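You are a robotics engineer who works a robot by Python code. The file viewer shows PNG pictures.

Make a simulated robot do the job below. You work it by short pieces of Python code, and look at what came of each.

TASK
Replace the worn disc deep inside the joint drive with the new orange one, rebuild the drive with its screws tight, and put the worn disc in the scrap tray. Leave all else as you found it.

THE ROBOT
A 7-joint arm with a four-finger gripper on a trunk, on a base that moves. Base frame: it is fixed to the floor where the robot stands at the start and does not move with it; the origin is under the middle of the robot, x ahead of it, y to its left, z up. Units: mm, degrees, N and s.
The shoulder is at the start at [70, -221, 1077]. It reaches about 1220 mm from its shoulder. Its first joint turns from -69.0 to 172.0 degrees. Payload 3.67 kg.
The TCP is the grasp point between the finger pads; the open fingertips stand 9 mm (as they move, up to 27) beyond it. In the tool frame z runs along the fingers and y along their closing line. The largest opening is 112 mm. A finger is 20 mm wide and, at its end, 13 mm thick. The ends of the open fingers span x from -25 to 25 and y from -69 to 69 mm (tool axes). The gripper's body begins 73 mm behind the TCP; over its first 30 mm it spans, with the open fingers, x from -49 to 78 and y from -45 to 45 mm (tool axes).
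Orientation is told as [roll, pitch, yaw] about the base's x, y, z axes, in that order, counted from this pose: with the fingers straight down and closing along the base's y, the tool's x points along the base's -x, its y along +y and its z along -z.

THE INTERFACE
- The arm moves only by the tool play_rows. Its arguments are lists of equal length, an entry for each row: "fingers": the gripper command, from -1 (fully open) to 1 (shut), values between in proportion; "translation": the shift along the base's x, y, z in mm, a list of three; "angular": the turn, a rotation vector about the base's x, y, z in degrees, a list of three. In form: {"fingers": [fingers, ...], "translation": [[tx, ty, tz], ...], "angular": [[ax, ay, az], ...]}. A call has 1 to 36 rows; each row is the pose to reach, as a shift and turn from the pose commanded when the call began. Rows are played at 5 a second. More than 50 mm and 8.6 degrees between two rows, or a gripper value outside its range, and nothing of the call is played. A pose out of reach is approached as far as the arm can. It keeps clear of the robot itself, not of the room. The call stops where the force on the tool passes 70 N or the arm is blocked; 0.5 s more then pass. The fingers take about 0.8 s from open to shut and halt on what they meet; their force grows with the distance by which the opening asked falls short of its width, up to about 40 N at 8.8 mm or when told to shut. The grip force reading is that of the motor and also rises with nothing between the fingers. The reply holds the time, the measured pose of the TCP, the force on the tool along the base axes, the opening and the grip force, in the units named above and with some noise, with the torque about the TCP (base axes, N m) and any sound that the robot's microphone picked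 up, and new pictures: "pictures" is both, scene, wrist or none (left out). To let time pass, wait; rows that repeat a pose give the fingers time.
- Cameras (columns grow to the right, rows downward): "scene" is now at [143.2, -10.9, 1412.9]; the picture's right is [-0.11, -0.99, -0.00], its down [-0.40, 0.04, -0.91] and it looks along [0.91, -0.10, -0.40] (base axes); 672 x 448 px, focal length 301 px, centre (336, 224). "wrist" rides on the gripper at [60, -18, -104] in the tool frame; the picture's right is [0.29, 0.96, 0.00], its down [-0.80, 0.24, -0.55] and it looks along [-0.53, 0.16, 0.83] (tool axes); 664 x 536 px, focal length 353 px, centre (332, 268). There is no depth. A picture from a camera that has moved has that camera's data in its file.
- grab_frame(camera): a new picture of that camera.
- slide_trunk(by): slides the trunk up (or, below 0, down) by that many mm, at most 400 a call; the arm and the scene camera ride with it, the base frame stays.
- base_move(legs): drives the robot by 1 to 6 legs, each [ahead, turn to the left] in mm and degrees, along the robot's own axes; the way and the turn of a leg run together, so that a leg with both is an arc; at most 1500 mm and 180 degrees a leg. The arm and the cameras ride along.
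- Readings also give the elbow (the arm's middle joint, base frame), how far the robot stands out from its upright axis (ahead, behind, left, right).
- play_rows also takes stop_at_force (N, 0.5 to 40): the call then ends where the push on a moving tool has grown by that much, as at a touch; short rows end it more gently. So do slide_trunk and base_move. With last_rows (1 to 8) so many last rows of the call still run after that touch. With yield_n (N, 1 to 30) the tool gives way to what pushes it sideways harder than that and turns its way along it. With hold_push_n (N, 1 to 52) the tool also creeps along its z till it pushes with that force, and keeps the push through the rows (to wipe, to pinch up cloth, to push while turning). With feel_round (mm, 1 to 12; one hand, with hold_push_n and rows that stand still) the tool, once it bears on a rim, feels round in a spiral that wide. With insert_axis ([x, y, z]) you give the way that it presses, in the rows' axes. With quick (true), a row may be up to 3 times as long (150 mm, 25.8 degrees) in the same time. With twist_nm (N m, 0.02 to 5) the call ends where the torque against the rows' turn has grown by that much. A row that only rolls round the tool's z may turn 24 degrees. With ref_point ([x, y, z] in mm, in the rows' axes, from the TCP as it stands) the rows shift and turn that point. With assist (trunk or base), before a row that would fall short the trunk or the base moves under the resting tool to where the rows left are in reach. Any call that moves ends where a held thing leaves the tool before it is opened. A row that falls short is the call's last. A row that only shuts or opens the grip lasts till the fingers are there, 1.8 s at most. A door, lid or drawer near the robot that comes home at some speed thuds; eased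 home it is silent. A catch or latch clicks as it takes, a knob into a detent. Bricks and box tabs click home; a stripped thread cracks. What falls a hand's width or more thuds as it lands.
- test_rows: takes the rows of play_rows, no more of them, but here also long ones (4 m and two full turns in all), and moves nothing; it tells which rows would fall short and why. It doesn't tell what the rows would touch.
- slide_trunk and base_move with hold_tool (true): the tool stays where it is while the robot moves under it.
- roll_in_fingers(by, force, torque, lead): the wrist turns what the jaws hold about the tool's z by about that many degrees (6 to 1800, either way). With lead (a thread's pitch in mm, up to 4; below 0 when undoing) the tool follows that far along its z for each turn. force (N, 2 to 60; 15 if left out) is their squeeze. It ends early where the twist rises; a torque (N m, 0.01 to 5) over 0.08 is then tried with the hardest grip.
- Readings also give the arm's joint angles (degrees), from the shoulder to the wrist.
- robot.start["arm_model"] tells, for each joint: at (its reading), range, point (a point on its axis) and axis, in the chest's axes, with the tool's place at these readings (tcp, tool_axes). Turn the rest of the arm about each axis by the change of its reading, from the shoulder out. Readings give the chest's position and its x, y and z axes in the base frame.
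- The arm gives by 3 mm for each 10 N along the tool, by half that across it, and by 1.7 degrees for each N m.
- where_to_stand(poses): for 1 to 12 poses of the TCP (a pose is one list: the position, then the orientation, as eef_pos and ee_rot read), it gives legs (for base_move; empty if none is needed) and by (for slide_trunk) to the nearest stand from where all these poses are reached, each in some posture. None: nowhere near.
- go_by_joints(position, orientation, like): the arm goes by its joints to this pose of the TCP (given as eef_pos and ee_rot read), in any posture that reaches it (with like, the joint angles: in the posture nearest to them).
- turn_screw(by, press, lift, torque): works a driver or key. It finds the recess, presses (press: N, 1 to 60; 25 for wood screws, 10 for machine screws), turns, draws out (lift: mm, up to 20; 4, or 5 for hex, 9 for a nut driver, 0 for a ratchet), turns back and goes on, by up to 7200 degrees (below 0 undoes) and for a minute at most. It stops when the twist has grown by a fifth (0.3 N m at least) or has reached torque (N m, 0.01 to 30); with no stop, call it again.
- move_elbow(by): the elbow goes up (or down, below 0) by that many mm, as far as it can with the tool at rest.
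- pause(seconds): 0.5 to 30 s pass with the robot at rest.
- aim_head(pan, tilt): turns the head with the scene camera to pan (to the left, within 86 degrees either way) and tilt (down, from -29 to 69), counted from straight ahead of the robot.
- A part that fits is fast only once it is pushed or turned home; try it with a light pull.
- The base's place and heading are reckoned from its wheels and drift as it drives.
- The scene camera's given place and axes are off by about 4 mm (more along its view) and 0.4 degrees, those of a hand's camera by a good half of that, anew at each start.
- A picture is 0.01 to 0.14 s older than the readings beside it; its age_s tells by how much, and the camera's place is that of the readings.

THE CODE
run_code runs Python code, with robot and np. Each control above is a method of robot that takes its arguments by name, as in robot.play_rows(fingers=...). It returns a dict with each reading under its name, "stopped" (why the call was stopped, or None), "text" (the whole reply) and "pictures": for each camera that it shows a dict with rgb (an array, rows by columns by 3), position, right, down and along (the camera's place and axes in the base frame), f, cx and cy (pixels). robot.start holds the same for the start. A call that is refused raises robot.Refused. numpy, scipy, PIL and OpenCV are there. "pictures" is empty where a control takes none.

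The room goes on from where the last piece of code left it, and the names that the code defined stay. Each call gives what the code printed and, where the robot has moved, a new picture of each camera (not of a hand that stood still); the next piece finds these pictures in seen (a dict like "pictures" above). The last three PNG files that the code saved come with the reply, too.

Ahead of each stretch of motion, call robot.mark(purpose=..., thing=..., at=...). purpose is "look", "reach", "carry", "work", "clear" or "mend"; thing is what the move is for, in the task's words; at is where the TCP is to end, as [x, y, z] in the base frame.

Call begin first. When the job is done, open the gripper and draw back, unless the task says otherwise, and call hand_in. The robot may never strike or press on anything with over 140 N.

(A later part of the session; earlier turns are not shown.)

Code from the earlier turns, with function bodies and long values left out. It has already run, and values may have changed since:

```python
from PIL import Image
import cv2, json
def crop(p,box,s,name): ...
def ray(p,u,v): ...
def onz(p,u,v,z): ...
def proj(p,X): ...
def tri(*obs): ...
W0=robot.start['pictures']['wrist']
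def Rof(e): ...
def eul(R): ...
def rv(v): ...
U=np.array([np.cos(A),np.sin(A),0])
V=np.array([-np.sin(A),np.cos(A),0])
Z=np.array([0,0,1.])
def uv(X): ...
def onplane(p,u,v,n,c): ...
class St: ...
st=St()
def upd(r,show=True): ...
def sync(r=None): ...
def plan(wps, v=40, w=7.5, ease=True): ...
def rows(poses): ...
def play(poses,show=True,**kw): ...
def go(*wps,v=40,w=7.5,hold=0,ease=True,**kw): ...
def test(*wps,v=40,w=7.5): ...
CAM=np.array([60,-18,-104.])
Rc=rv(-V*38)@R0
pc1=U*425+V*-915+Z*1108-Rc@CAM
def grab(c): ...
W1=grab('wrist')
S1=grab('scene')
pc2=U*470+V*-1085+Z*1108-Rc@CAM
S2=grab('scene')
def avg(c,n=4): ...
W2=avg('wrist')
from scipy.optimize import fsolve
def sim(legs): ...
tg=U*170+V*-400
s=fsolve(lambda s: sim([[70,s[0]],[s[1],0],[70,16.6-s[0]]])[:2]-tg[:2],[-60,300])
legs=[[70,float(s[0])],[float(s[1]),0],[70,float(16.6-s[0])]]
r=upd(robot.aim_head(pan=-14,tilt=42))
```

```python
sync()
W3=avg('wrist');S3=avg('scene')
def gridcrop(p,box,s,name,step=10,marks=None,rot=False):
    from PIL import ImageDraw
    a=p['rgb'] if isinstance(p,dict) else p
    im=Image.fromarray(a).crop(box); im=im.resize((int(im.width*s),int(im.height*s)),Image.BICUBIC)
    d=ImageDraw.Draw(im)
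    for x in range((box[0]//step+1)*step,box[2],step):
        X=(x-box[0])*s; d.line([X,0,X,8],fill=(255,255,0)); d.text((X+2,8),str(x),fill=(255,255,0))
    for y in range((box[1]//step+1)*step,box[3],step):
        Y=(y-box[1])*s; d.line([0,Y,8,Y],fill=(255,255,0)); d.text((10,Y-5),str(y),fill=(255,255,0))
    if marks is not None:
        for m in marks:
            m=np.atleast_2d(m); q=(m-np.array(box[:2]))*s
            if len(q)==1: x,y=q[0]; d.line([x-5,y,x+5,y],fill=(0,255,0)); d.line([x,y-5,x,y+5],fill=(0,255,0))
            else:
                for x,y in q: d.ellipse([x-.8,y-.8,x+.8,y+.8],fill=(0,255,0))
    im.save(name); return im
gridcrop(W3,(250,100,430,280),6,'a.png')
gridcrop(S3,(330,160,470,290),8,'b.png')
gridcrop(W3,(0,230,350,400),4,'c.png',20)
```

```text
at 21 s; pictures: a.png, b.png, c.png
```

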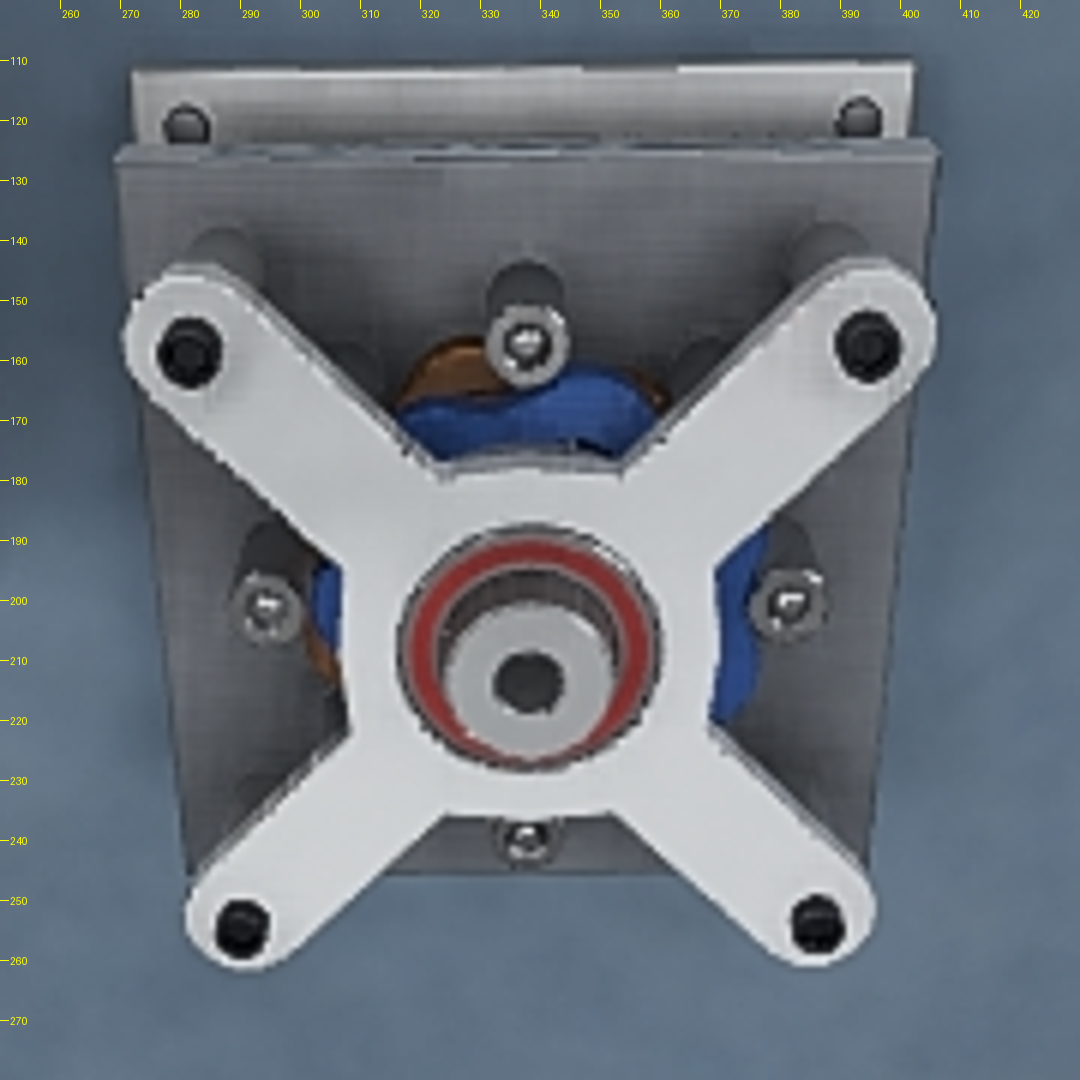

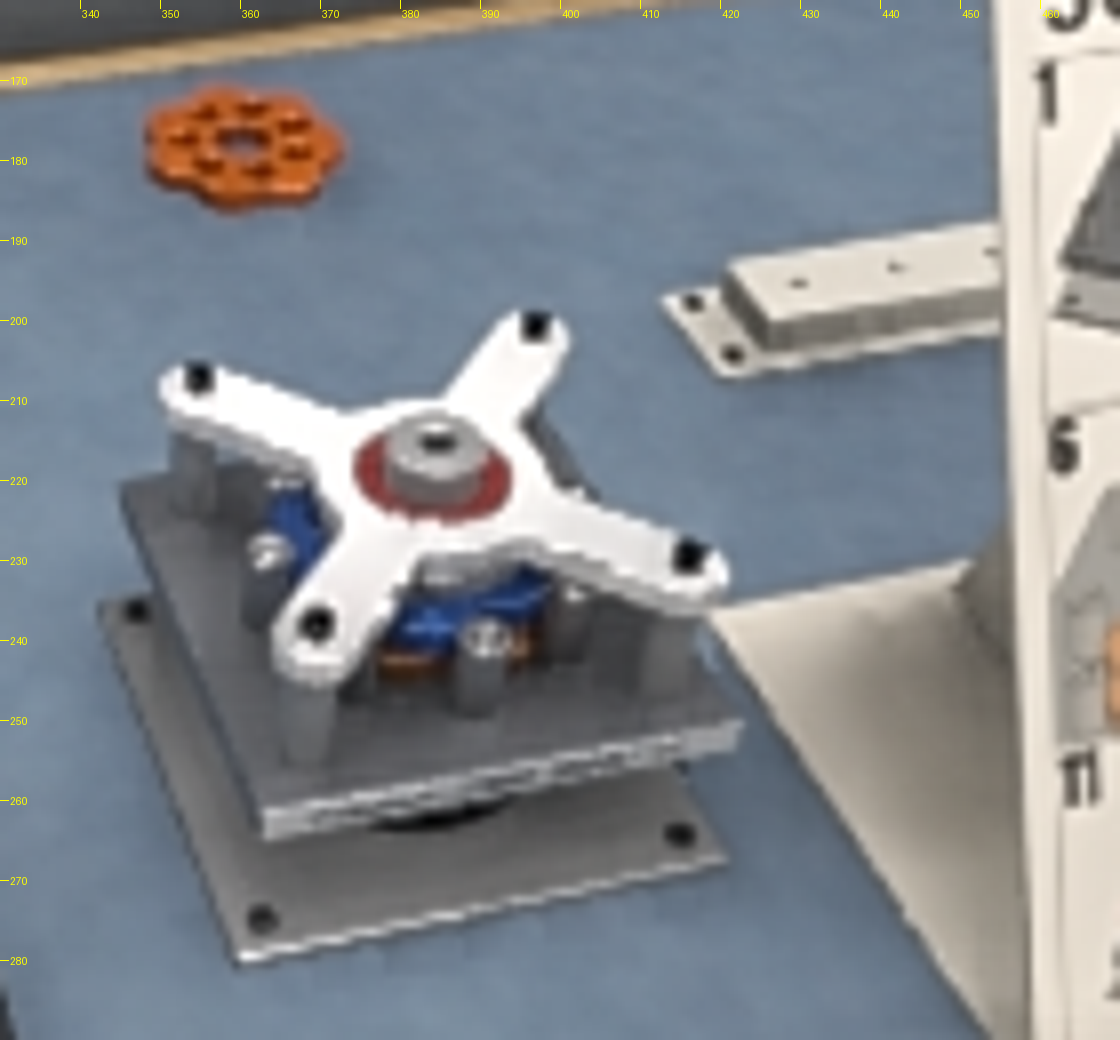

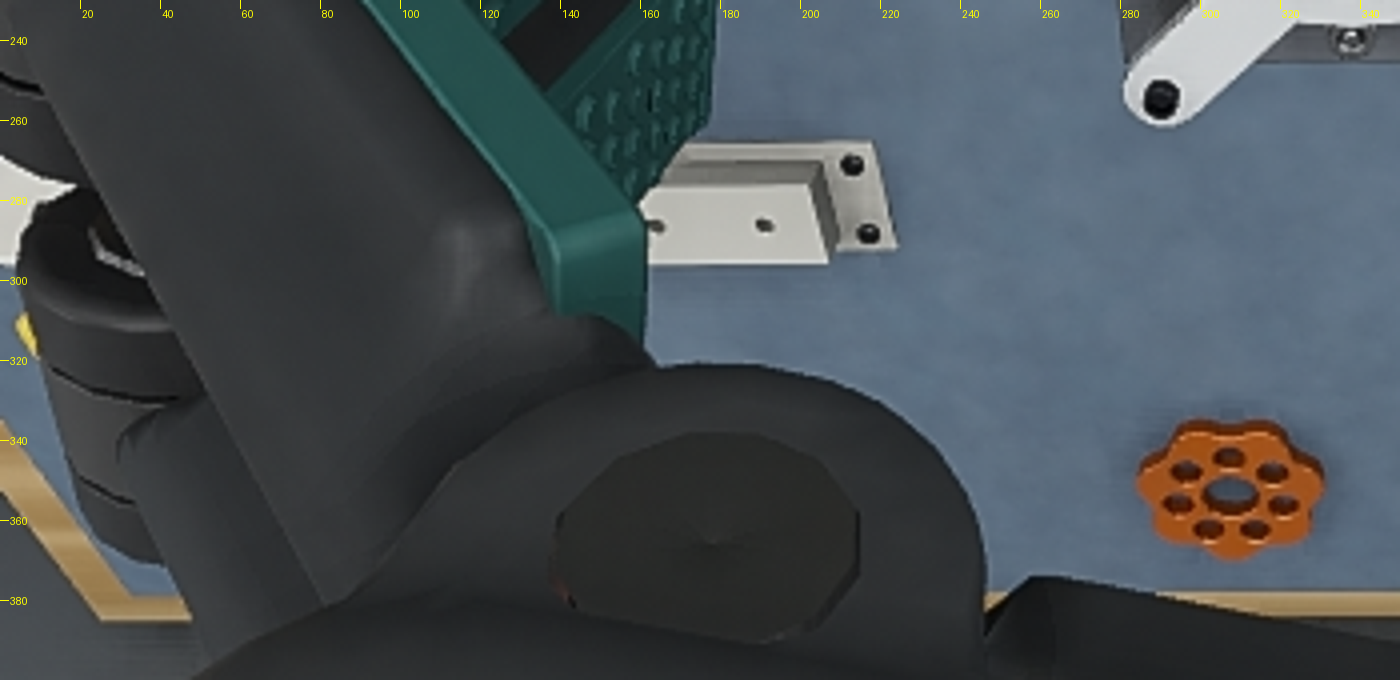

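```python
pts={'sNR':((281.5,159),(416,229)),'sNL':((394.7,158),(369.7,237.3)),'sFR':((290.3,255.2),(397,200.3)),'sFL':((386.3,254.5),(355,206.6)),
'hub':((338.2,213.6),(384.5,215.3)),'rollN':((338,157.5),(390.7,239.6)),'rollL':((381.5,200.7),(363.6,228.8)),'plNL':((406,126),(363,261.5)),'plNR':((269,126.5),(422.5,250)),
'bNL':((402,111),(360,280)),'bNR':((272,112),(421,267.3)),'orange':((307.7,353.7),(360.3,177.2)),'h1':((191.2,286.2),(429.7,195.4)),'h2':((163.6,286.5),(442,193.2)),'hb':((218.5,265.5),(420,207))}
for k,(a,b) in pts.items():
    X,e=tri((W3,*a),(S3,*b)); print(k,X,uv(X),e)
am=robot.start['arm_model']
def fk(q,r=None):
    r=r or st.last
    T=np.eye(4); out=[]
    for i in range(7):
        p=np.array(am['point'][i]);a=np.array(am['axis'][i]);a/=np.linalg.norm(a)
        out.append((T[:3,:3]@p+T[:3,3],T[:3,:3]@a))
        M=np.eye(4);M[:3,:3]=rv(a*(q[i]-am['at'][i]));M[:3,3]=p-M[:3,:3]@p;T=T@M
    C=np.array(r['chest axes']).T;c=np.array(r['chest position'])
    return [C@p+c for p,a in out],C@(T[:3,:3]@np.array(am['tcp'])+T[:3,3])+c,C@T[:3,:3]@np.array(am['tool_axes']).T
J,t,R=fk(st.last['joint angles']);print([uv(j) for j in J],t,st.last['eef_pos'])
print(uv(onz(W3,5,312,980)),uv(onz(W3,5,312,940)),uv(onz(W3,5,312,900)))
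print(uv(onplane(S3,627,129,U,754)),uv(onplane(S3,454,151,U,754)))
```

```text
sNR [ 891.62 -472.44  945.25] [ 719.49 -707.48  945.25] [1.85 1.85]
sNL [ 860.84 -372.46  946.72] [ 718.56 -602.87  946.72] [1.73 1.73]
sFR [ 989.97 -442.05  946.79] [ 822.42 -706.45  946.79] [2.16 2.16]
sFL [ 959.16 -342.55  948.63] [ 821.32 -602.29  948.63] [1.48 1.48]
hub [ 925.98 -407.17  952.71] [ 771.07 -654.74  952.71] [1.89 1.89]
rollN [ 882.08 -420.44  920.88] [ 725.2  -654.92  920.88] [2.09 2.09]
rollL [ 912.25 -362.72  922.63] [ 770.6  -608.23  922.63] [1.55 1.55]
plNL [ 839.36 -360.86  894.97] [ 701.29 -585.62  894.97] [2.07 2.07]
plNR [ 879.71 -494.2   893.12] [ 701.85 -724.92  893.12] [1.78 1.78]
bNL [ 833.79 -357.38  837.97] [ 696.94 -580.69  837.97] [2.04 2.04]
bNR [ 876.72 -500.14  837.69] [ 697.3  -729.76  837.69] [2.4 2.4]
orange [1239.18 -364.81  847.06] [1083.31 -703.63  847.06] [1.43 1.43]
h1 [1146.94 -568.54  848.45] [ 936.71 -872.51  848.45] [2.12 2.12]
h2 [1159.89 -608.02  847.96] [ 937.85 -914.05  847.96] [1.72 1.72]
hb [1108.49 -536.19  834.12] [ 909.11 -830.53  834.12] [2.28 2.28]
[array([ 240.26, -543.26, 1077.43]), array([ 240.12, -628.56, 1077.48]), array([ 284.16, -760.14, 1148.9 ]), array([  415.71, -1049.59,  1329.74]), array([ 519.  , -935.24, 1364.28]), array([ 687.06, -656.68, 1391.42]), array([ 687.15, -656.78, 1336.42])] [ 846.26 -433.15 1169.92] [845.6, -434.6, 1169.5]
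[  874.6  -1015.53   980.  ] [  908.77 -1064.13   940.  ] [  942.95 -1112.72   900.  ]
[  754.   -1193.37  1100.09] [ 754.   -774.5  1102.42]
at 21 s; pictures: none, as the robot has not moved
```

```python
def P(u,v,z): return U*u+V*v+Z*z
def Ry(y): return Rof([0,0,y])
def arm():
    J,t,R=fk(st.last['joint angles']); e,w=uv(J[3]),uv(J[5])
    pts=[e+(w-e)*s for s in np.linspace(0,1,30)]
    d=min(np.linalg.norm(p-np.array([754,np.clip(p[1],-1193,-775),1102])) for p in pts)
    print('q',st.last['joint angles'],'elbow',e,'wrist',w,'forearm-card',round(d),'tcp uv',uv(st.last['eef_pos']))
robot.mark(purpose='reach',thing='screwdriver',at=P(915,-1070,1100).tolist())
r=upd(robot.slide_trunk(by=160,hold_tool=True)); sync(); arm()
r=go((P(850,-930,1170),Ry(0),-1),(P(915,-1070,1120),Ry(0),-1),hold=1); arm()
W4=avg('wrist')
```

```text
t 24.4 pos [845.6, -434.1, 1168.6] rot [-0.1, -0.1, -0.3] F [-0.4, -0.3, -0.3] M [0.01, -0.01, -0.02] w 111.9 gf 0.0 stop None
q [139.3, 60.5, 55.2, 132.2, -67.0, -82.9, 80.0] elbow [  439.45 -1066.81  1436.39] wrist [ 687.01 -656.45 1390.61] forearm-card 317 tcp uv [ 686.34 -657.59 1168.6 ]
t 28.4 pos [1184.1, -763.8, 1120.5] rot [0.0, 0.0, -0.3] F [0.6, 0.4, 0.0] M [0.02, 0.03, 0.02] w 111.9 gf 0.1 stop None
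    joints allow a turn about the tool's z of: [150.0, -190.0]
q [128.6, 66.6, 47.6, 80.1, -74.9, -86.5, 24.5] elbow [  436.36 -1096.35  1360.47] wrist [  916.63 -1069.14  1341.16] forearm-card 246 tcp uv [  916.54 -1070.25  1120.5 ]
at 28 s; pictures: scene, wrist
```

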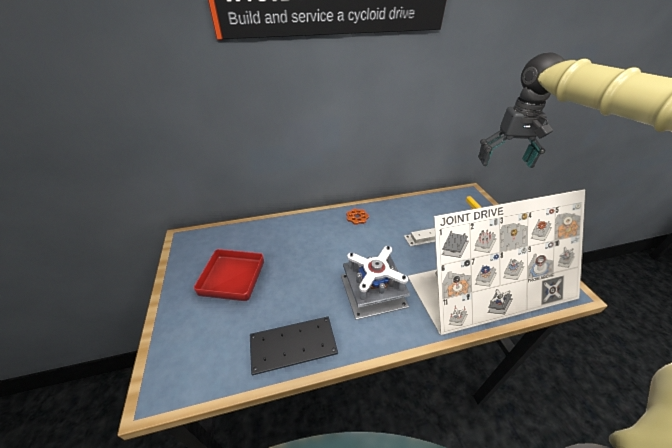

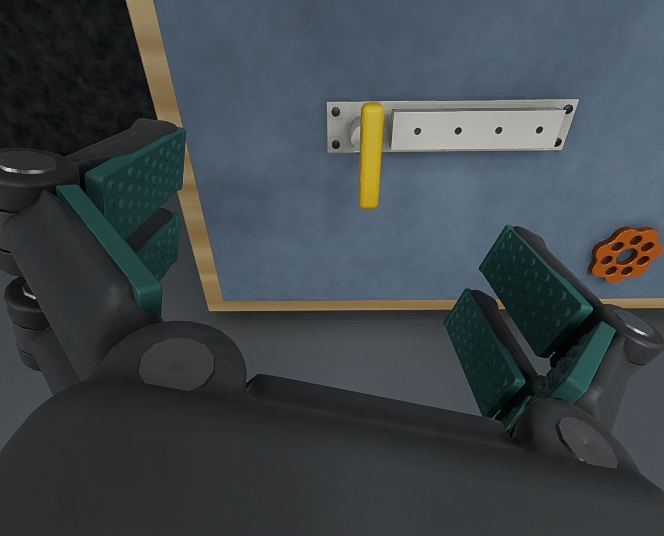

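```python
S4=avg('scene')
gridcrop(W4,(310,80,450,220),7,'a.png')
gridcrop(S4,(440,180,510,230),12,'b.png')
gridcrop(W4,(430,80,664,300),5,'c.png')
```

```text
at 28 s; pictures: a.png, b.png, c.png
```

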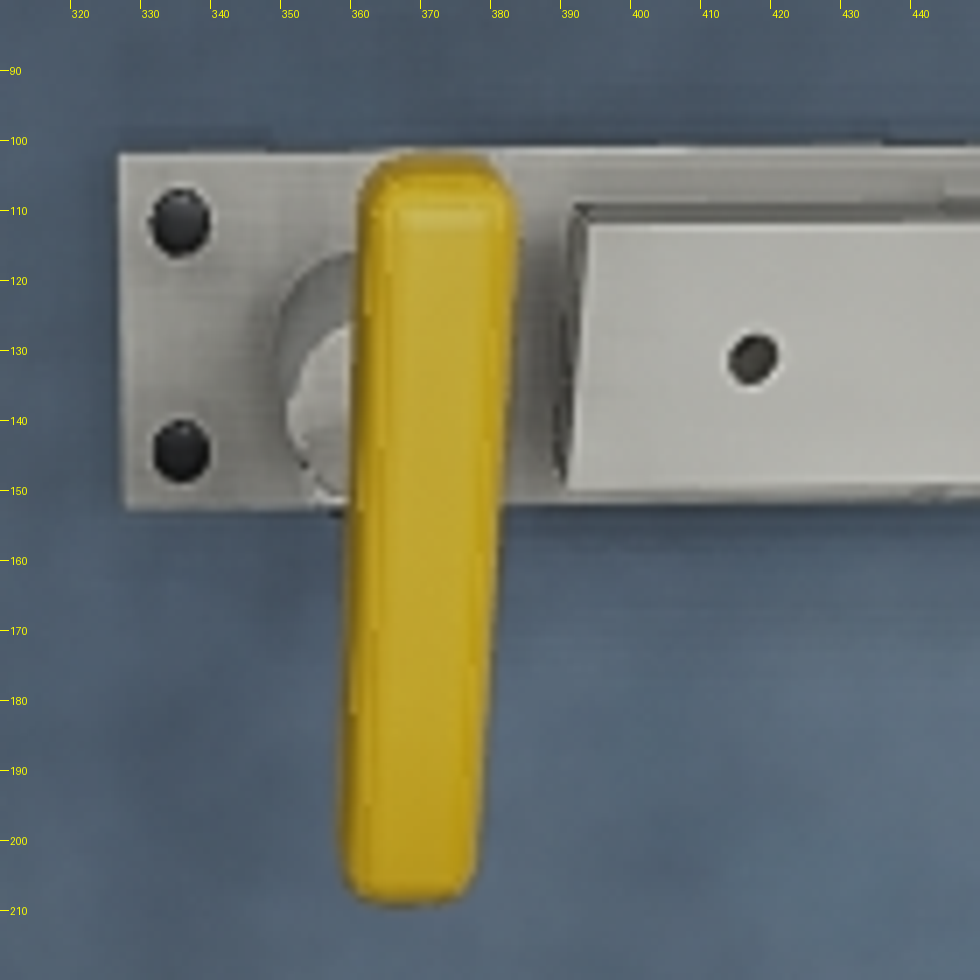

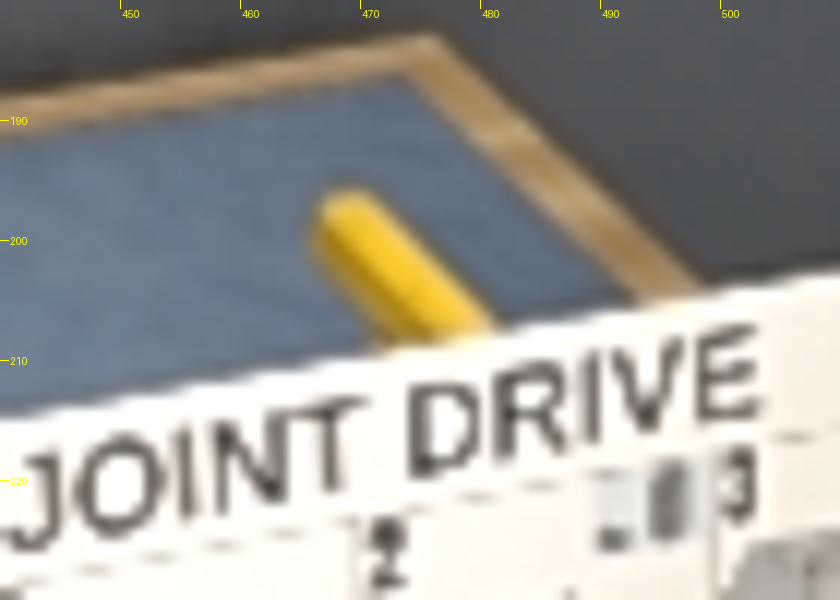

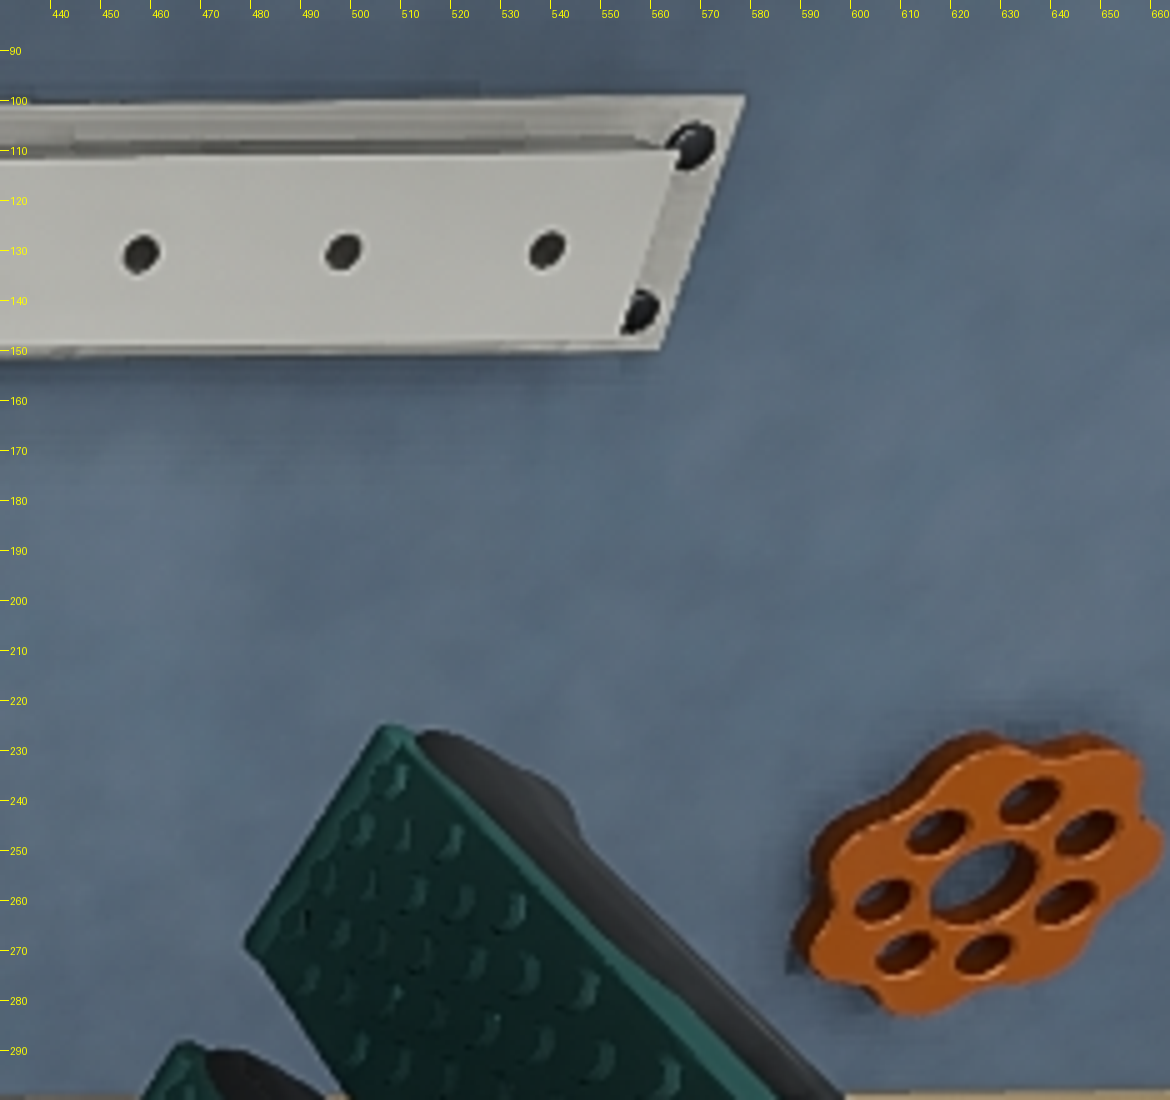

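```python
for k,(a,b) in {'h1':((191.2,286.2),(539.5,129.8)),'h2':((163.6,286.5),(498.7,130.2)),'hb':((218.5,265.5),(579,99)),'hb2':((224.5,292),(562,150)),'orange':((307.7,353.7),(626.7,256.4))}.items():
    X,e=tri((W3,*a),(W4,*b)); print(k,uv(X),e)
for a in [(539.5,129.8),(498.7,130.2),(458.2,130.8),(417.5,131.3)]: print(uv(onz(W4,*a,851)))
X,e=tri((S4,469,197),(W4,368,207));print('far end',uv(X),e)
X,e=tri((W3,5,309.5),(W4,368,207));print('far end',uv(X),e)
for z in (930,940,950,960):
    print(z,uv(onz(W4,373,108,z)),uv(onz(W4,368.2,209,z)),np.linalg.norm(onz(W4,361,130,z-5)-onz(W4,383,130,z-5)))
for z in (837,870,880): print(z,uv(onz(W4,349,131,z)),uv(onz(W4,350.8,139,z)))
```

```text
h1 [ 933.83 -866.49  856.6 ] [1.6 1.6]
h2 [ 933.96 -906.99  856.83] [1.6 1.6]
hb [ 908.88 -826.58  839.01] [1.33 1.33]
hb2 [ 958.33 -826.18  839.18] [1.74 1.74]
orange [1088.57 -702.67  846.14] [1.76 1.76]
[ 936.52 -862.36  851.  ]
[ 936.71 -903.45  851.  ]
[ 937.1  -944.25  851.  ]
[ 937.39 -985.35  851.  ]
far end [  971.08 -1044.33   949.92] [5.09 5.09]
far end [  936.4  -1053.26   954.22] [35.77 35.77]
930 [  902.47 -1040.02   930.  ] [  986.76 -1039.35   930.  ] 17.83888495003496
940 [  900.83 -1041.07   940.  ] [  982.27 -1040.42   940.  ] 17.24524485186406
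950 [  899.19 -1042.12   950.  ] [  977.78 -1041.5    950.  ] 16.651604753693164
960 [  897.55 -1043.18   960.  ] [  973.29 -1042.58   960.  ] 16.057964655522326
837 [  939.87 -1054.1    837.  ] [  948.   -1052.01   837.  ]
870 [  932.58 -1055.54   870.  ] [  940.02 -1053.63   870.  ]
880 [  930.38 -1055.98   880.  ] [  937.6  -1054.12   880.  ]
at 28 s; pictures: none, as the robot has not moved
```

```python
def gw(w): return float(np.clip(1-2*w/112,-1,1))
robot.mark(purpose='reach',thing='T-handle key',at=P(938,-1042,955).tolist())
r=go((P(938,-1042,1010),Ry(16.6),gw(50)),hold=1); arm()
W5=avg('wrist')
gridcrop(W5,(150,60,520,400),3,'a.png',20)
```

```text
t 30.1 pos [1196.8, -729.8, 1009.0] rot [0.0, 0.2, 16.5] F [-0.4, -1.2, -0.1] M [-0.01, -0.03, -0.01] w 50.1 gf 0.1 stop None
    joints allow a turn about the tool's z of: [160.0, -180.0]
q [118.7, 64.1, 47.6, 80.2, -74.9, -76.9, 9.8] elbow [  471.71 -1084.85  1335.63] wrist [  940.06 -1041.01  1233.13] forearm-card 168 tcp uv [  938.43 -1041.3   1009.  ]
at 30 s; pictures: scene, wrist, a.png
```

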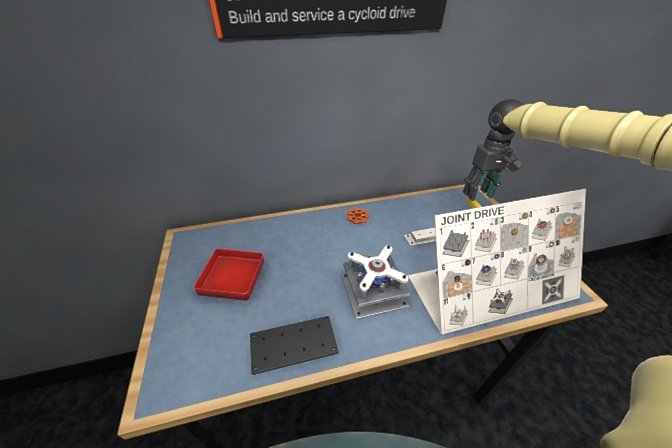

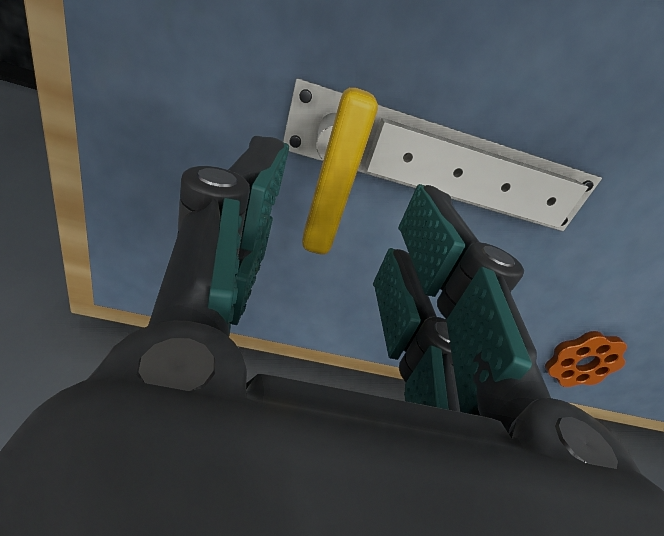

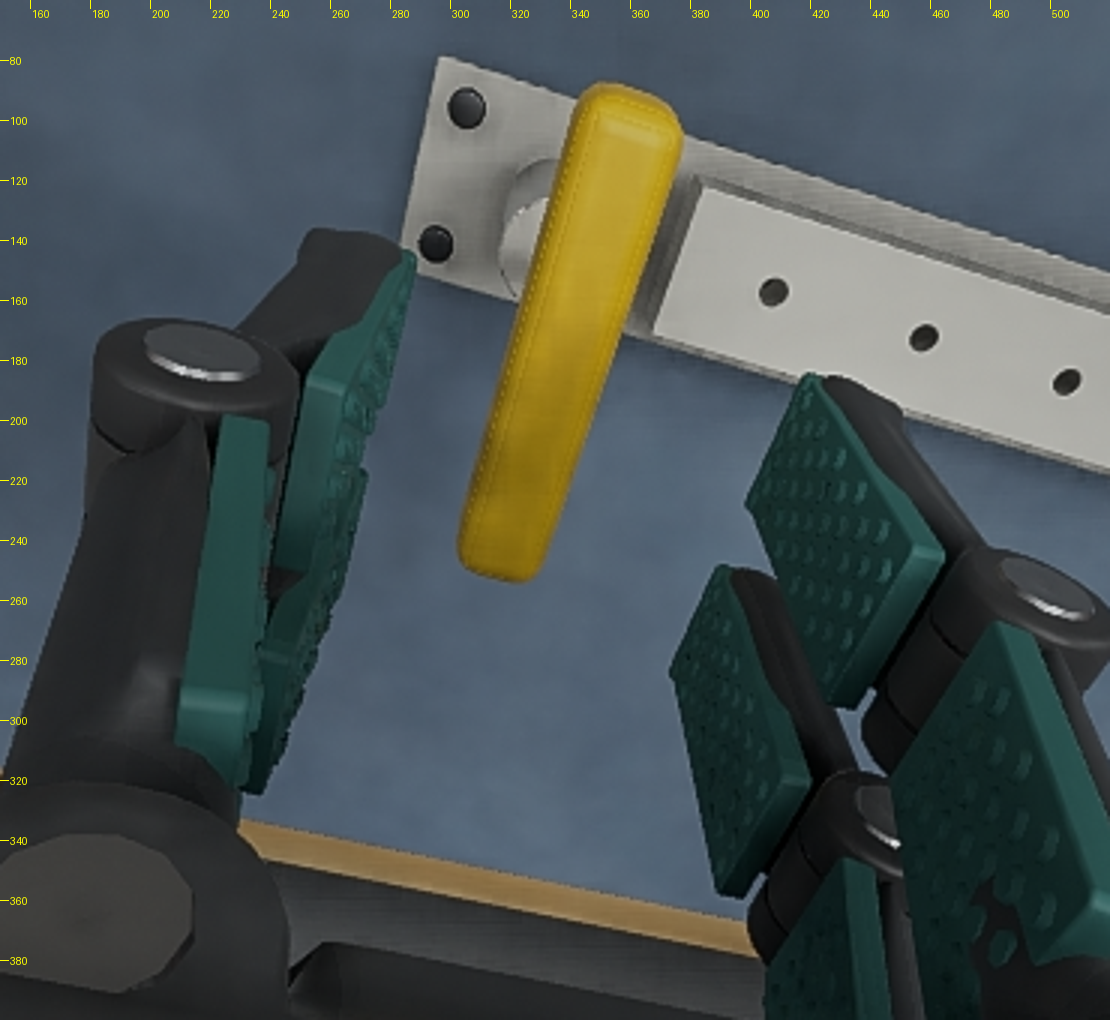

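```python
ms=[]
for i in range(12):
    r=robot.grab_frame(camera='wrist'); p=r['pictures']['wrist']
    if i==0: print([k for k in r.keys()])
    if 'eef_pos' in r: ms.append((r['eef_pos'],r['ee_rot'],p['position'],p['right'],p['down'],p['along']))
    else: ms.append((None,None,p['position'],p['right'],p['down'],p['along']))
for m in ms[:6]: print(m[0],m[1],np.array(m[2]),np.array(m[5])*100)
gridcrop(W5,(360,170,480,370),7,'a.png',10)
gridcrop(W5,(220,120,320,330),7,'b.png',10)
gridcrop(W5,(480,150,650,400),6,'c.png',10)
```

```text
['stopped', 'text', 'taken', 'pictures']
None None [1145.8 -764.3 1114.7] [ 45.96  30.33 -83.47]
None None [1145.8 -764.3 1114.7] [ 45.96  30.33 -83.47]
None None [1145.8 -764.3 1114.7] [ 45.96  30.33 -83.47]
None None [1145.8 -764.3 1114.7] [ 45.96  30.33 -83.47]
None None [1145.8 -764.3 1114.7] [ 45.96  30.33 -83.47]
None None [1145.8 -764.3 1114.7] [ 45.96  30.33 -83.47]
at 30 s; pictures: a.png, b.png, c.png
```

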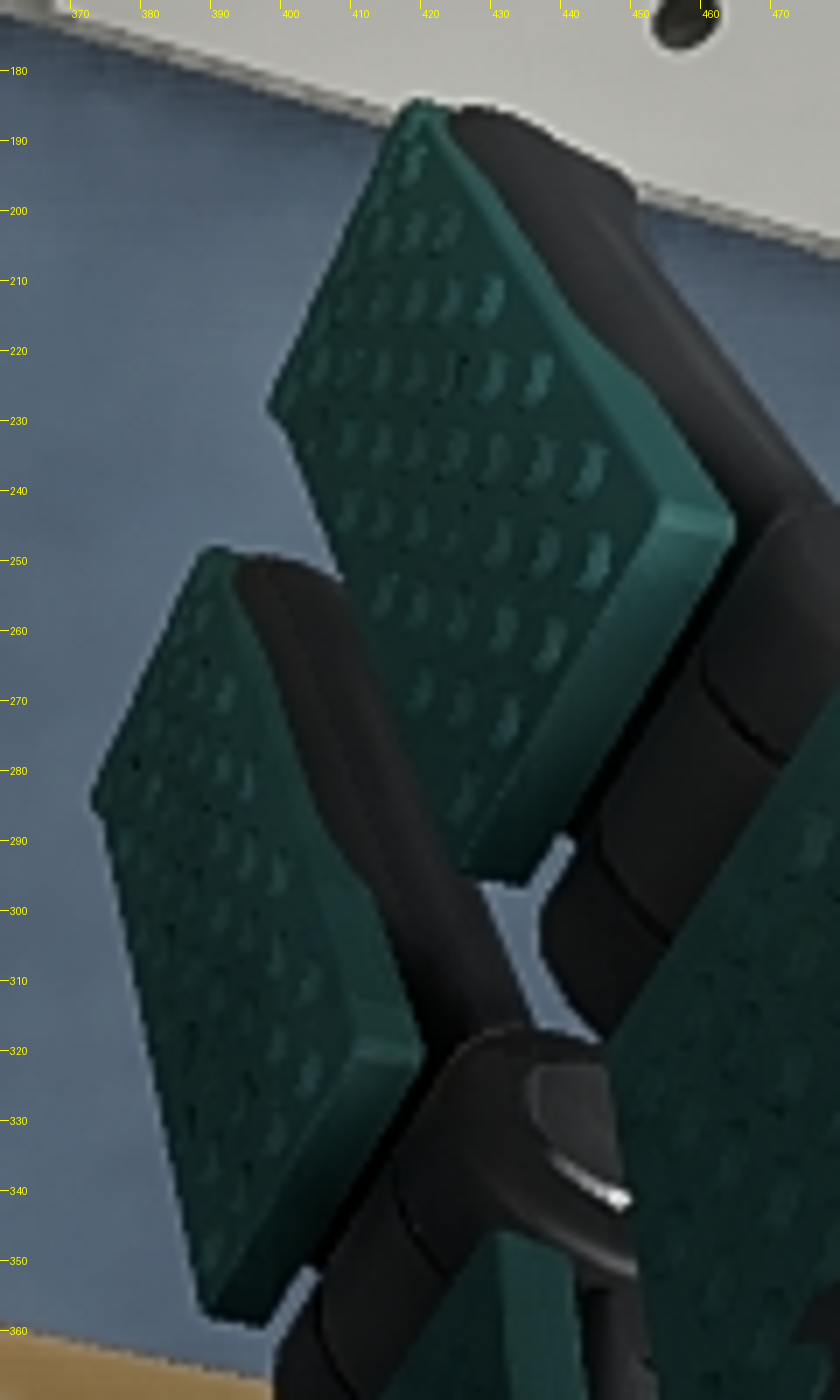

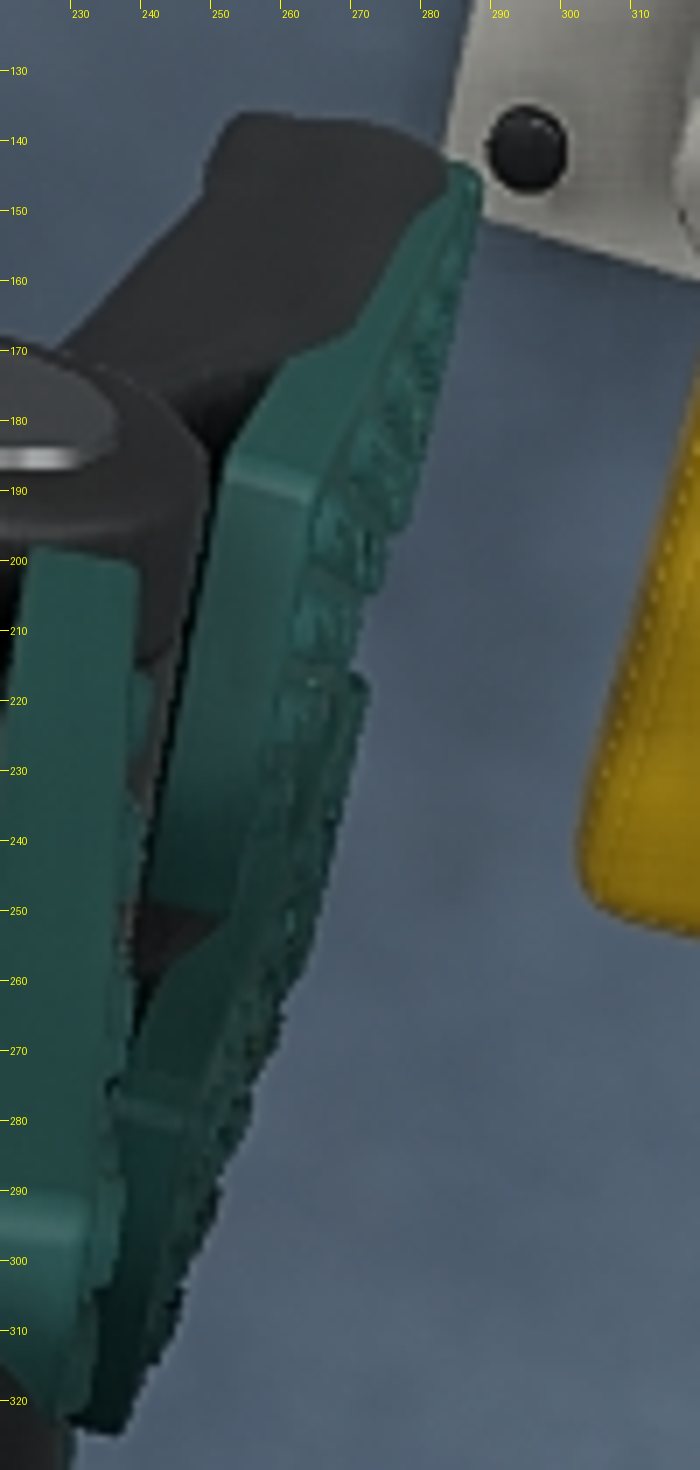

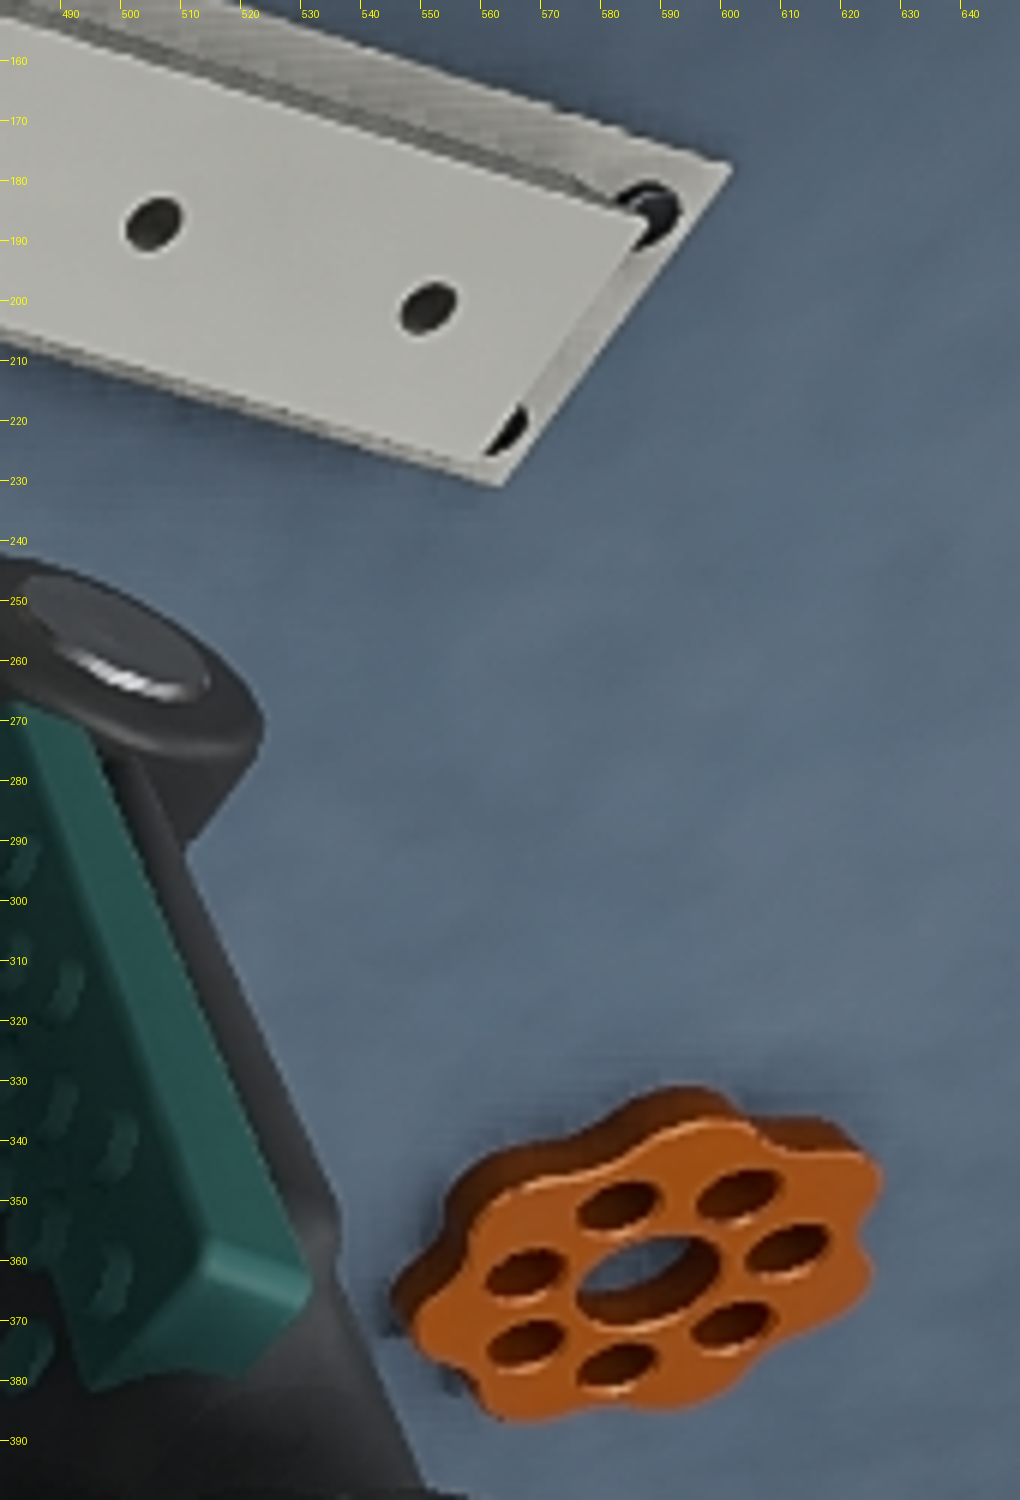

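```python
from scipy.optimize import least_squares
al=np.array([-60,18,94.]);al/=np.linalg.norm(al); ri=np.array([18,60,0.]);ri/=np.linalg.norm(ri); dn=np.cross(al,ri)
MC=np.stack([ri,dn,al],1)
def toolpose(p):
    C=np.stack([p['right'],p['down'],p['along']],1); u,s,vt=np.linalg.svd(C); R=u@vt@MC.T
    return np.array(p['position'])-R@CAM,R
for w in (W0,W1,W2,W3,W4,W5):
    t,R=toolpose(w); print(t,uv(t),eul(R))
def cal(p,x=None):
    x=CAL if x is None else x
    t,R=toolpose(p); q=dict(p); C=R@rv(x[3:6])@MC
    q.update(position=t+R@(CAM+x[:3]),right=C[:,0],down=C[:,1],along=C[:,2],f=p['f']*(1+x[6]),t=t,R=R); return q
def toolcam(x=None):
    x=CAL if x is None else x
    C=rv(x[3:6])@MC
    return dict(position=CAM+x[:3],right=C[:,0],down=C[:,1],along=C[:,2],f=353.2*(1+x[6]),cx=332.,cy=268.)
CAL=np.zeros(7)
tc=toolcam(); Y=np.array([0,1.,0]); X_=np.array([1.,0,0])
for a in [(418,184),(398,228),(388.5,248),(372.5,284),(453.5,243.5),(410.5,320.5),(388.5,357.5)]: print(onplane(tc,*a,Y,25.4))
for a in [(289,144.5),(265,191),(246.5,281)]: print(onplane(tc,*a,X_,25),onplane(tc,*a,X_,-5))
def blob(p,u,v,r=6,dark=True,ch=None):
    a=p['rgb'].astype(float); g=a.mean(2) if ch is None else a@np.array(ch)
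    for it in range(3):
        x0,y0=int(round(u-r)),int(round(v-r)); s=g[y0:y0+2*r,x0:x0+2*r]
        yy,xx=np.mgrid[y0:y0+2*r,x0:x0+2*r]+.5
        m=np.hypot(xx-u,yy-v)<=r
        if not dark: s=-s
        ring=m&(np.hypot(xx-u,yy-v)>r-1.5); bg=np.median(s[ring]); lo=np.percentile(s[m],8)
        w=np.clip(((bg-s)/(bg-lo)-.25)/.5,0,1)*m
        u,v=(w*xx).sum()/w.sum(),(w*yy).sum()/w.sum()
    return (round(u,2),round(v,2))
OBS={}
def ob(name,view,uvp): OBS.setdefault(name,{})[view]=uvp
VW={'W3':W3,'W4':W4,'W5':W5}
ob('h1','W3',blob(W3,191.2,286.2,4));ob('h2','W3',(163.7,286.5))
for k,a in zip(('h1','h2','h3','h4'),[(539.5,129.8),(498.7,130.2),(458.2,130.8),(417.5,131.3)]): ob(k,'W4',blob(W4,*a,7))
for k,a in zip(('h1','h2','h3','h4'),[(551.4,201.3),(505.6,187.3),(457.8,172.5),(407.8,157.3)]): ob(k,'W5',blob(W5,*a,8))
ob('hb','W3',(218.5,265.3));ob('hb','W4',(579.2,98.9));ob('hb','W5',(602.3,177.7))
ob('hb2','W3',(224.6,292));ob('hb2','W4',(562,150));ob('hb2','W5',(563.5,231.2))
ob('hb3','W4',(326.8,101.8));ob('hb3','W5',(296.2,78.5))
ob('rb1','W3',(207,295.8));ob('rb1','W4',(553.6,147.8));ob('rb1','W5',(559,227.3))
ob('rb2','W3',(202,275.8));ob('rb2','W4',(566,110));ob('rb2','W5',(588.3,186.5))
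ob('or','W3',(307.7,353.7));ob('or','W4',(626.7,256.5));ob('or','W5',(588.2,363.5))
print(OBS)
```

```text
[ 620.26 -369.65 1043.27] [ 488.8  -531.45 1043.27] [-0.04  0.02  0.01]
[ 776.13 -724.18 1065.9 ] [ 536.89 -915.73 1065.9 ] [ 12.8  -35.92  -4.37]
[ 866.24 -872.16 1064.43] [  580.97 -1083.29  1064.43] [ 12.65 -35.93  -4.11]
[ 846.1  -435.66 1169.44] [ 686.37 -659.22 1169.44] [ 0.02  0.06 -0.37]
[1184.57 -765.02 1121.45] [  916.65 -1071.55  1121.45] [-0.07  0.02 -0.38]
[1197.67 -730.05 1010.41] [  939.19 -1041.78  1010.41] [ 0.04  0.29 16.54]
[24.88 25.4  20.63]
[ 6.01 25.4  20.79]
[-3.87 25.4  21.33]
[-22.82  25.4   21.09]
[ 25.35  25.4  -23.99]
[ -2.35  25.4  -24.21]
[-19.92  25.4  -23.56]
[ 25.   -22.98  20.94] [ -5.   -27.24 128.02]
[ 25.   -24.33 -23.02] [ -5.   -29.75  46.39]
[ 25.   -21.54 -58.91] [ -5.   -24.57 -20.26]
{'h1': {'W3': (np.float64(191.2), np.float64(286.43)), 'W4': (np.float64(539.45), np.float64(130.05)), 'W5': (np.float64(551.39), np.float64(201.38))}, 'h2': {'W3': (163.7, 286.5), 'W4': (np.float64(498.74), np.float64(130.48)), 'W5': (np.float64(505.7), np.float64(187.38))}, 'h3': {'W4': (np.float64(458.27), np.float64(130.87)), 'W5': (np.float64(458.06), np.float64(172.68))}, 'h4': {'W4': (np.float64(417.6), np.float64(131.37)), 'W5': (np.float64(407.93), np.float64(157.43))}, 'hb': {'W3': (218.5, 265.3), 'W4': (579.2, 98.9), 'W5': (602.3, 177.7)}, 'hb2': {'W3': (224.6, 292), 'W4': (562, 150), 'W5': (563.5, 231.2)}, 'hb3': {'W4': (326.8, 101.8), 'W5': (296.2, 78.5)}, 'rb1': {'W3': (207, 295.8), 'W4': (553.6, 147.8), 'W5': (559, 227.3)}, 'rb2': {'W3': (202, 275.8), 'W4': (566, 110), 'W5': (588.3, 186.5)}, 'or': {'W3': (307.7, 353.7), 'W4': (626.7, 256.5), 'W5': (588.2, 363.5)}}
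at 30 s; pictures: none, as the robot has not moved
```

```python
FOBS=[((1,'o',1,'t'),(418,184.3)),((1,'i',1,'t'),(398,228)),((-1,'i',1,'t'),(388.5,248)),((-1,'o',1,'t'),(372.5,284)),
((1,'o',1,'u'),(453.5,243.5)),((-1,'i',1,'u'),(410.5,320.5)),((-1,'o',1,'u'),(388.5,357.5)),((1,'o',-1,'t'),(289,144.5)),((1,'o',-1,'u'),(265,191)),((-1,'i',-1,'t'),(272.5,217.5)),((-1,'i',-1,'u'),(246.5,281))]
def BA(sig_pose=(0.15,0.03),verbose=True,sf=0.003):
    names=[k for k in OBS if len(OBS[k])>1]; vs=list(VW)
    X0=np.array([tri(*[(cal(VW[v]),*a) for v,a in OBS[k].items()])[0] for k in names])
    def res(x):
        c=x[:7];f=x[7:13];dp=x[13:13+6*len(vs)].reshape(-1,6);X=x[13+6*len(vs):].reshape(-1,3)
        cams={}
        for v,d in zip(vs,dp):
            q=cal(VW[v],c);D=rv(d[3:]);q['position']=q['position']+d[:3]
            for k in('right','down','along'): q[k]=D@q[k]
            cams[v]=q
        o=[]
        for k,Xk in zip(names,X):
            for v,a in OBS[k].items(): o+=list((proj(cams[v],Xk)-a)/.3)
        tc=toolcam(c)
        for (sx,io,sy,tu),a in FOBS:
            Xf=[sx*(f[0] if io=='o' else f[1]),sy*(f[2] if tu=='t' else f[3]),f[4] if tu=='t' else f[5]]
            o+=list((proj(tc,Xf)-a)/1.0)
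        o+=list(c[:3]/1.6)+list(c[3:6]/.2)+[c[6]/sf]+[(f[0]-24.5)/.6,(f[1]-5.3)/.6,(f[2]-25.3)/1]
        o+=list((dp[:,:3]/sig_pose[0]).ravel())+list((dp[:,3:]/sig_pose[1]).ravel())
        return np.array(o)
    x0=np.r_[CAL,24.5,5.3,25,26,22,-23,np.zeros(6*len(vs)),X0.ravel()]
    s=least_squares(res,x0,x_scale='jac',loss='soft_l1',f_scale=2)
    sd=np.sqrt(np.diag(np.linalg.inv(s.jac.T@s.jac)))
    PT=dict(zip(names,s.x[13+6*len(vs):].reshape(-1,3)))
    if verbose:
        print('cost',s.cost,len(s.fun),'cal',s.x[:6],s.x[6],'sd',sd[:7],'finger',s.x[7:13])
        for k in PT: print(k,uv(PT[k]))
    return s.x[:7],PT,s
CAL,PT,s=BA()
print(s.fun.round(1))
```

```text
cost 9.240486162521357 104 cal [ 1.28 -1.97 -0.02  0.16 -0.06 -0.33] -0.002970725404005923 sd [0.99 0.37 1.6  0.13 0.11 0.07 0.  ] finger [ 24.41   5.31  25.33  26.68  26.34 -18.35]
h1 [ 931.51 -868.12  858.23]
h2 [ 931.86 -908.43  858.52]
h3 [ 931.68 -949.49  861.32]
h4 [ 930.59 -991.17  868.8 ]
hb [ 906.01 -828.3   840.32]
hb2 [ 955.69 -827.51  840.48]
hb3 [  910.96 -1079.39   825.91]
rb1 [ 948.81 -848.24  858.2 ]
rb2 [ 913.1  -848.47  857.77]
or [1084.99 -703.17  847.59]
[-0.2 -0.3  0.2 -0.1 -0.1  0.2  0.1  0.3  0.3 -0.3 -0.3  0.  -0.  -0.4 -0.1  0.3 -0.  -0.3 -0.   0.2 -0.1 -0.3  0.2  0.6 -0.  -0.3  0.1  0.4  0.
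  0.1 -0.  -0.3  0.1 -0.2 -0.1  0.1 -0.  -0.5 -0.4  0.3  0.4  0.1  0.2  0.4 -0.2 -0.3  0.   0.   0.   0.9  0.4  0.  -0.3 -0.6 -0.4  0.7  0.1 -0.4
 -0.1  0.8  0.1 -0.9  0.5  0.3 -0.2 -0.5 -0.5  1.3 -0.   0.8  0.5 -0.9 -0.2 -0.4 -0.1 -0.4  0.8 -1.2 -0.   0.8 -0.3 -1.7 -1.  -0.2  0.   0.   0.2
  0.1  0.2 -0.5  0.1  0.   0.3 -0.2 -0.2  0.2 -0.6  0.1  0.3  0.6  0.2 -0.6 -0.2  0. ]
at 30 s; pictures: none, as the robot has not moved
```

```python
def contour(score,thr,seed,up=4):
    s=cv2.resize(score.astype(np.float32),None,fx=up,fy=up,interpolation=cv2.INTER_LINEAR)
    m=(s>thr).astype(np.uint8); n,l=cv2.connectedComponents(m); m=(l==l[int(seed[1]*up),int(seed[0]*up)]).astype(np.uint8)
    c=max(cv2.findContours(m,cv2.RETR_EXTERNAL,cv2.CHAIN_APPROX_NONE)[0],key=len)[:,0,:]
    return (c+.5)/up
def yel(p): a=p['rgb'].astype(float); return (a[...,0]-a[...,2])
TH=np.linspace(0,2*np.pi,72,endpoint=False);DIR=np.stack([np.cos(TH),np.sin(TH)],1)
sph=np.array([[np.cos(a)*np.cos(b),np.sin(a)*np.cos(b),np.sin(b)] for a in np.linspace(0,2*np.pi,36,endpoint=False) for b in np.linspace(-1.57,1.57,19)])
def rbox(L,Wd,H,r):
    c=np.array([[i*(L/2-r),j*(Wd/2-r),k*(H/2-r)] for i in(-1,1) for j in(-1,1) for k in(-1,1)])
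    return (c[:,None]+r*sph[None]).reshape(-1,3)
cs=[(cal(W4),contour(yel(W4),45,(370,150))),(cal(W5),contour(yel(W5),45,(340,170)))]
def resh(x):
    M=rbox(*x[4:8])@rv([0,0,16.6+x[3]]).T+P(*x[:3])
    return np.r_[np.concatenate([(proj(p,M)@DIR.T).max(0)-(c@DIR.T).max(0) for p,c in cs]),(x[6]-18)/10]
s=least_squares(resh,[935,-1042,942,0,80,16,18,4]);print(s.x,np.std(s.fun),np.sqrt(np.diag(np.linalg.inv(s.jac.T@s.jac)))*.5)
S5=avg('scene');gridcrop(S5,(440,130,540,230),10,'a.png',marks=[proj(S5,P(*s.x[:3])+U*40),proj(S5,cal(W5)['t']+Z*-26+V*25+U*25)])
for z in (854,856,858): print([uv(onz(cal(W5),*OBS[h]['W5'],z)) for h in('h1','h2','h3','h4')])
```

```text
[  934.69 -1042.86   945.34     0.77    81.55    16.03    16.39     5.01] 0.5319122393207426 [0.24 0.09 0.81 0.09 0.44 0.19 1.13 0.27]
[array([ 932.33, -864.73,  854.  ]), array([ 932.77, -905.49,  854.  ]), array([ 933.14, -946.11,  854.  ]), array([ 933.66, -986.79,  854.  ])]
[array([ 931.91, -866.24,  856.  ]), array([ 932.35, -906.69,  856.  ]), array([ 932.72, -947.  ,  856.  ]), array([ 933.23, -987.37,  856.  ])]
[array([ 931.5 , -867.75,  858.  ]), array([ 931.94, -907.89,  858.  ]), array([ 932.3 , -947.88,  858.  ]), array([ 932.81, -987.94,  858.  ])]
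at 30 s; pictures: a.png
```

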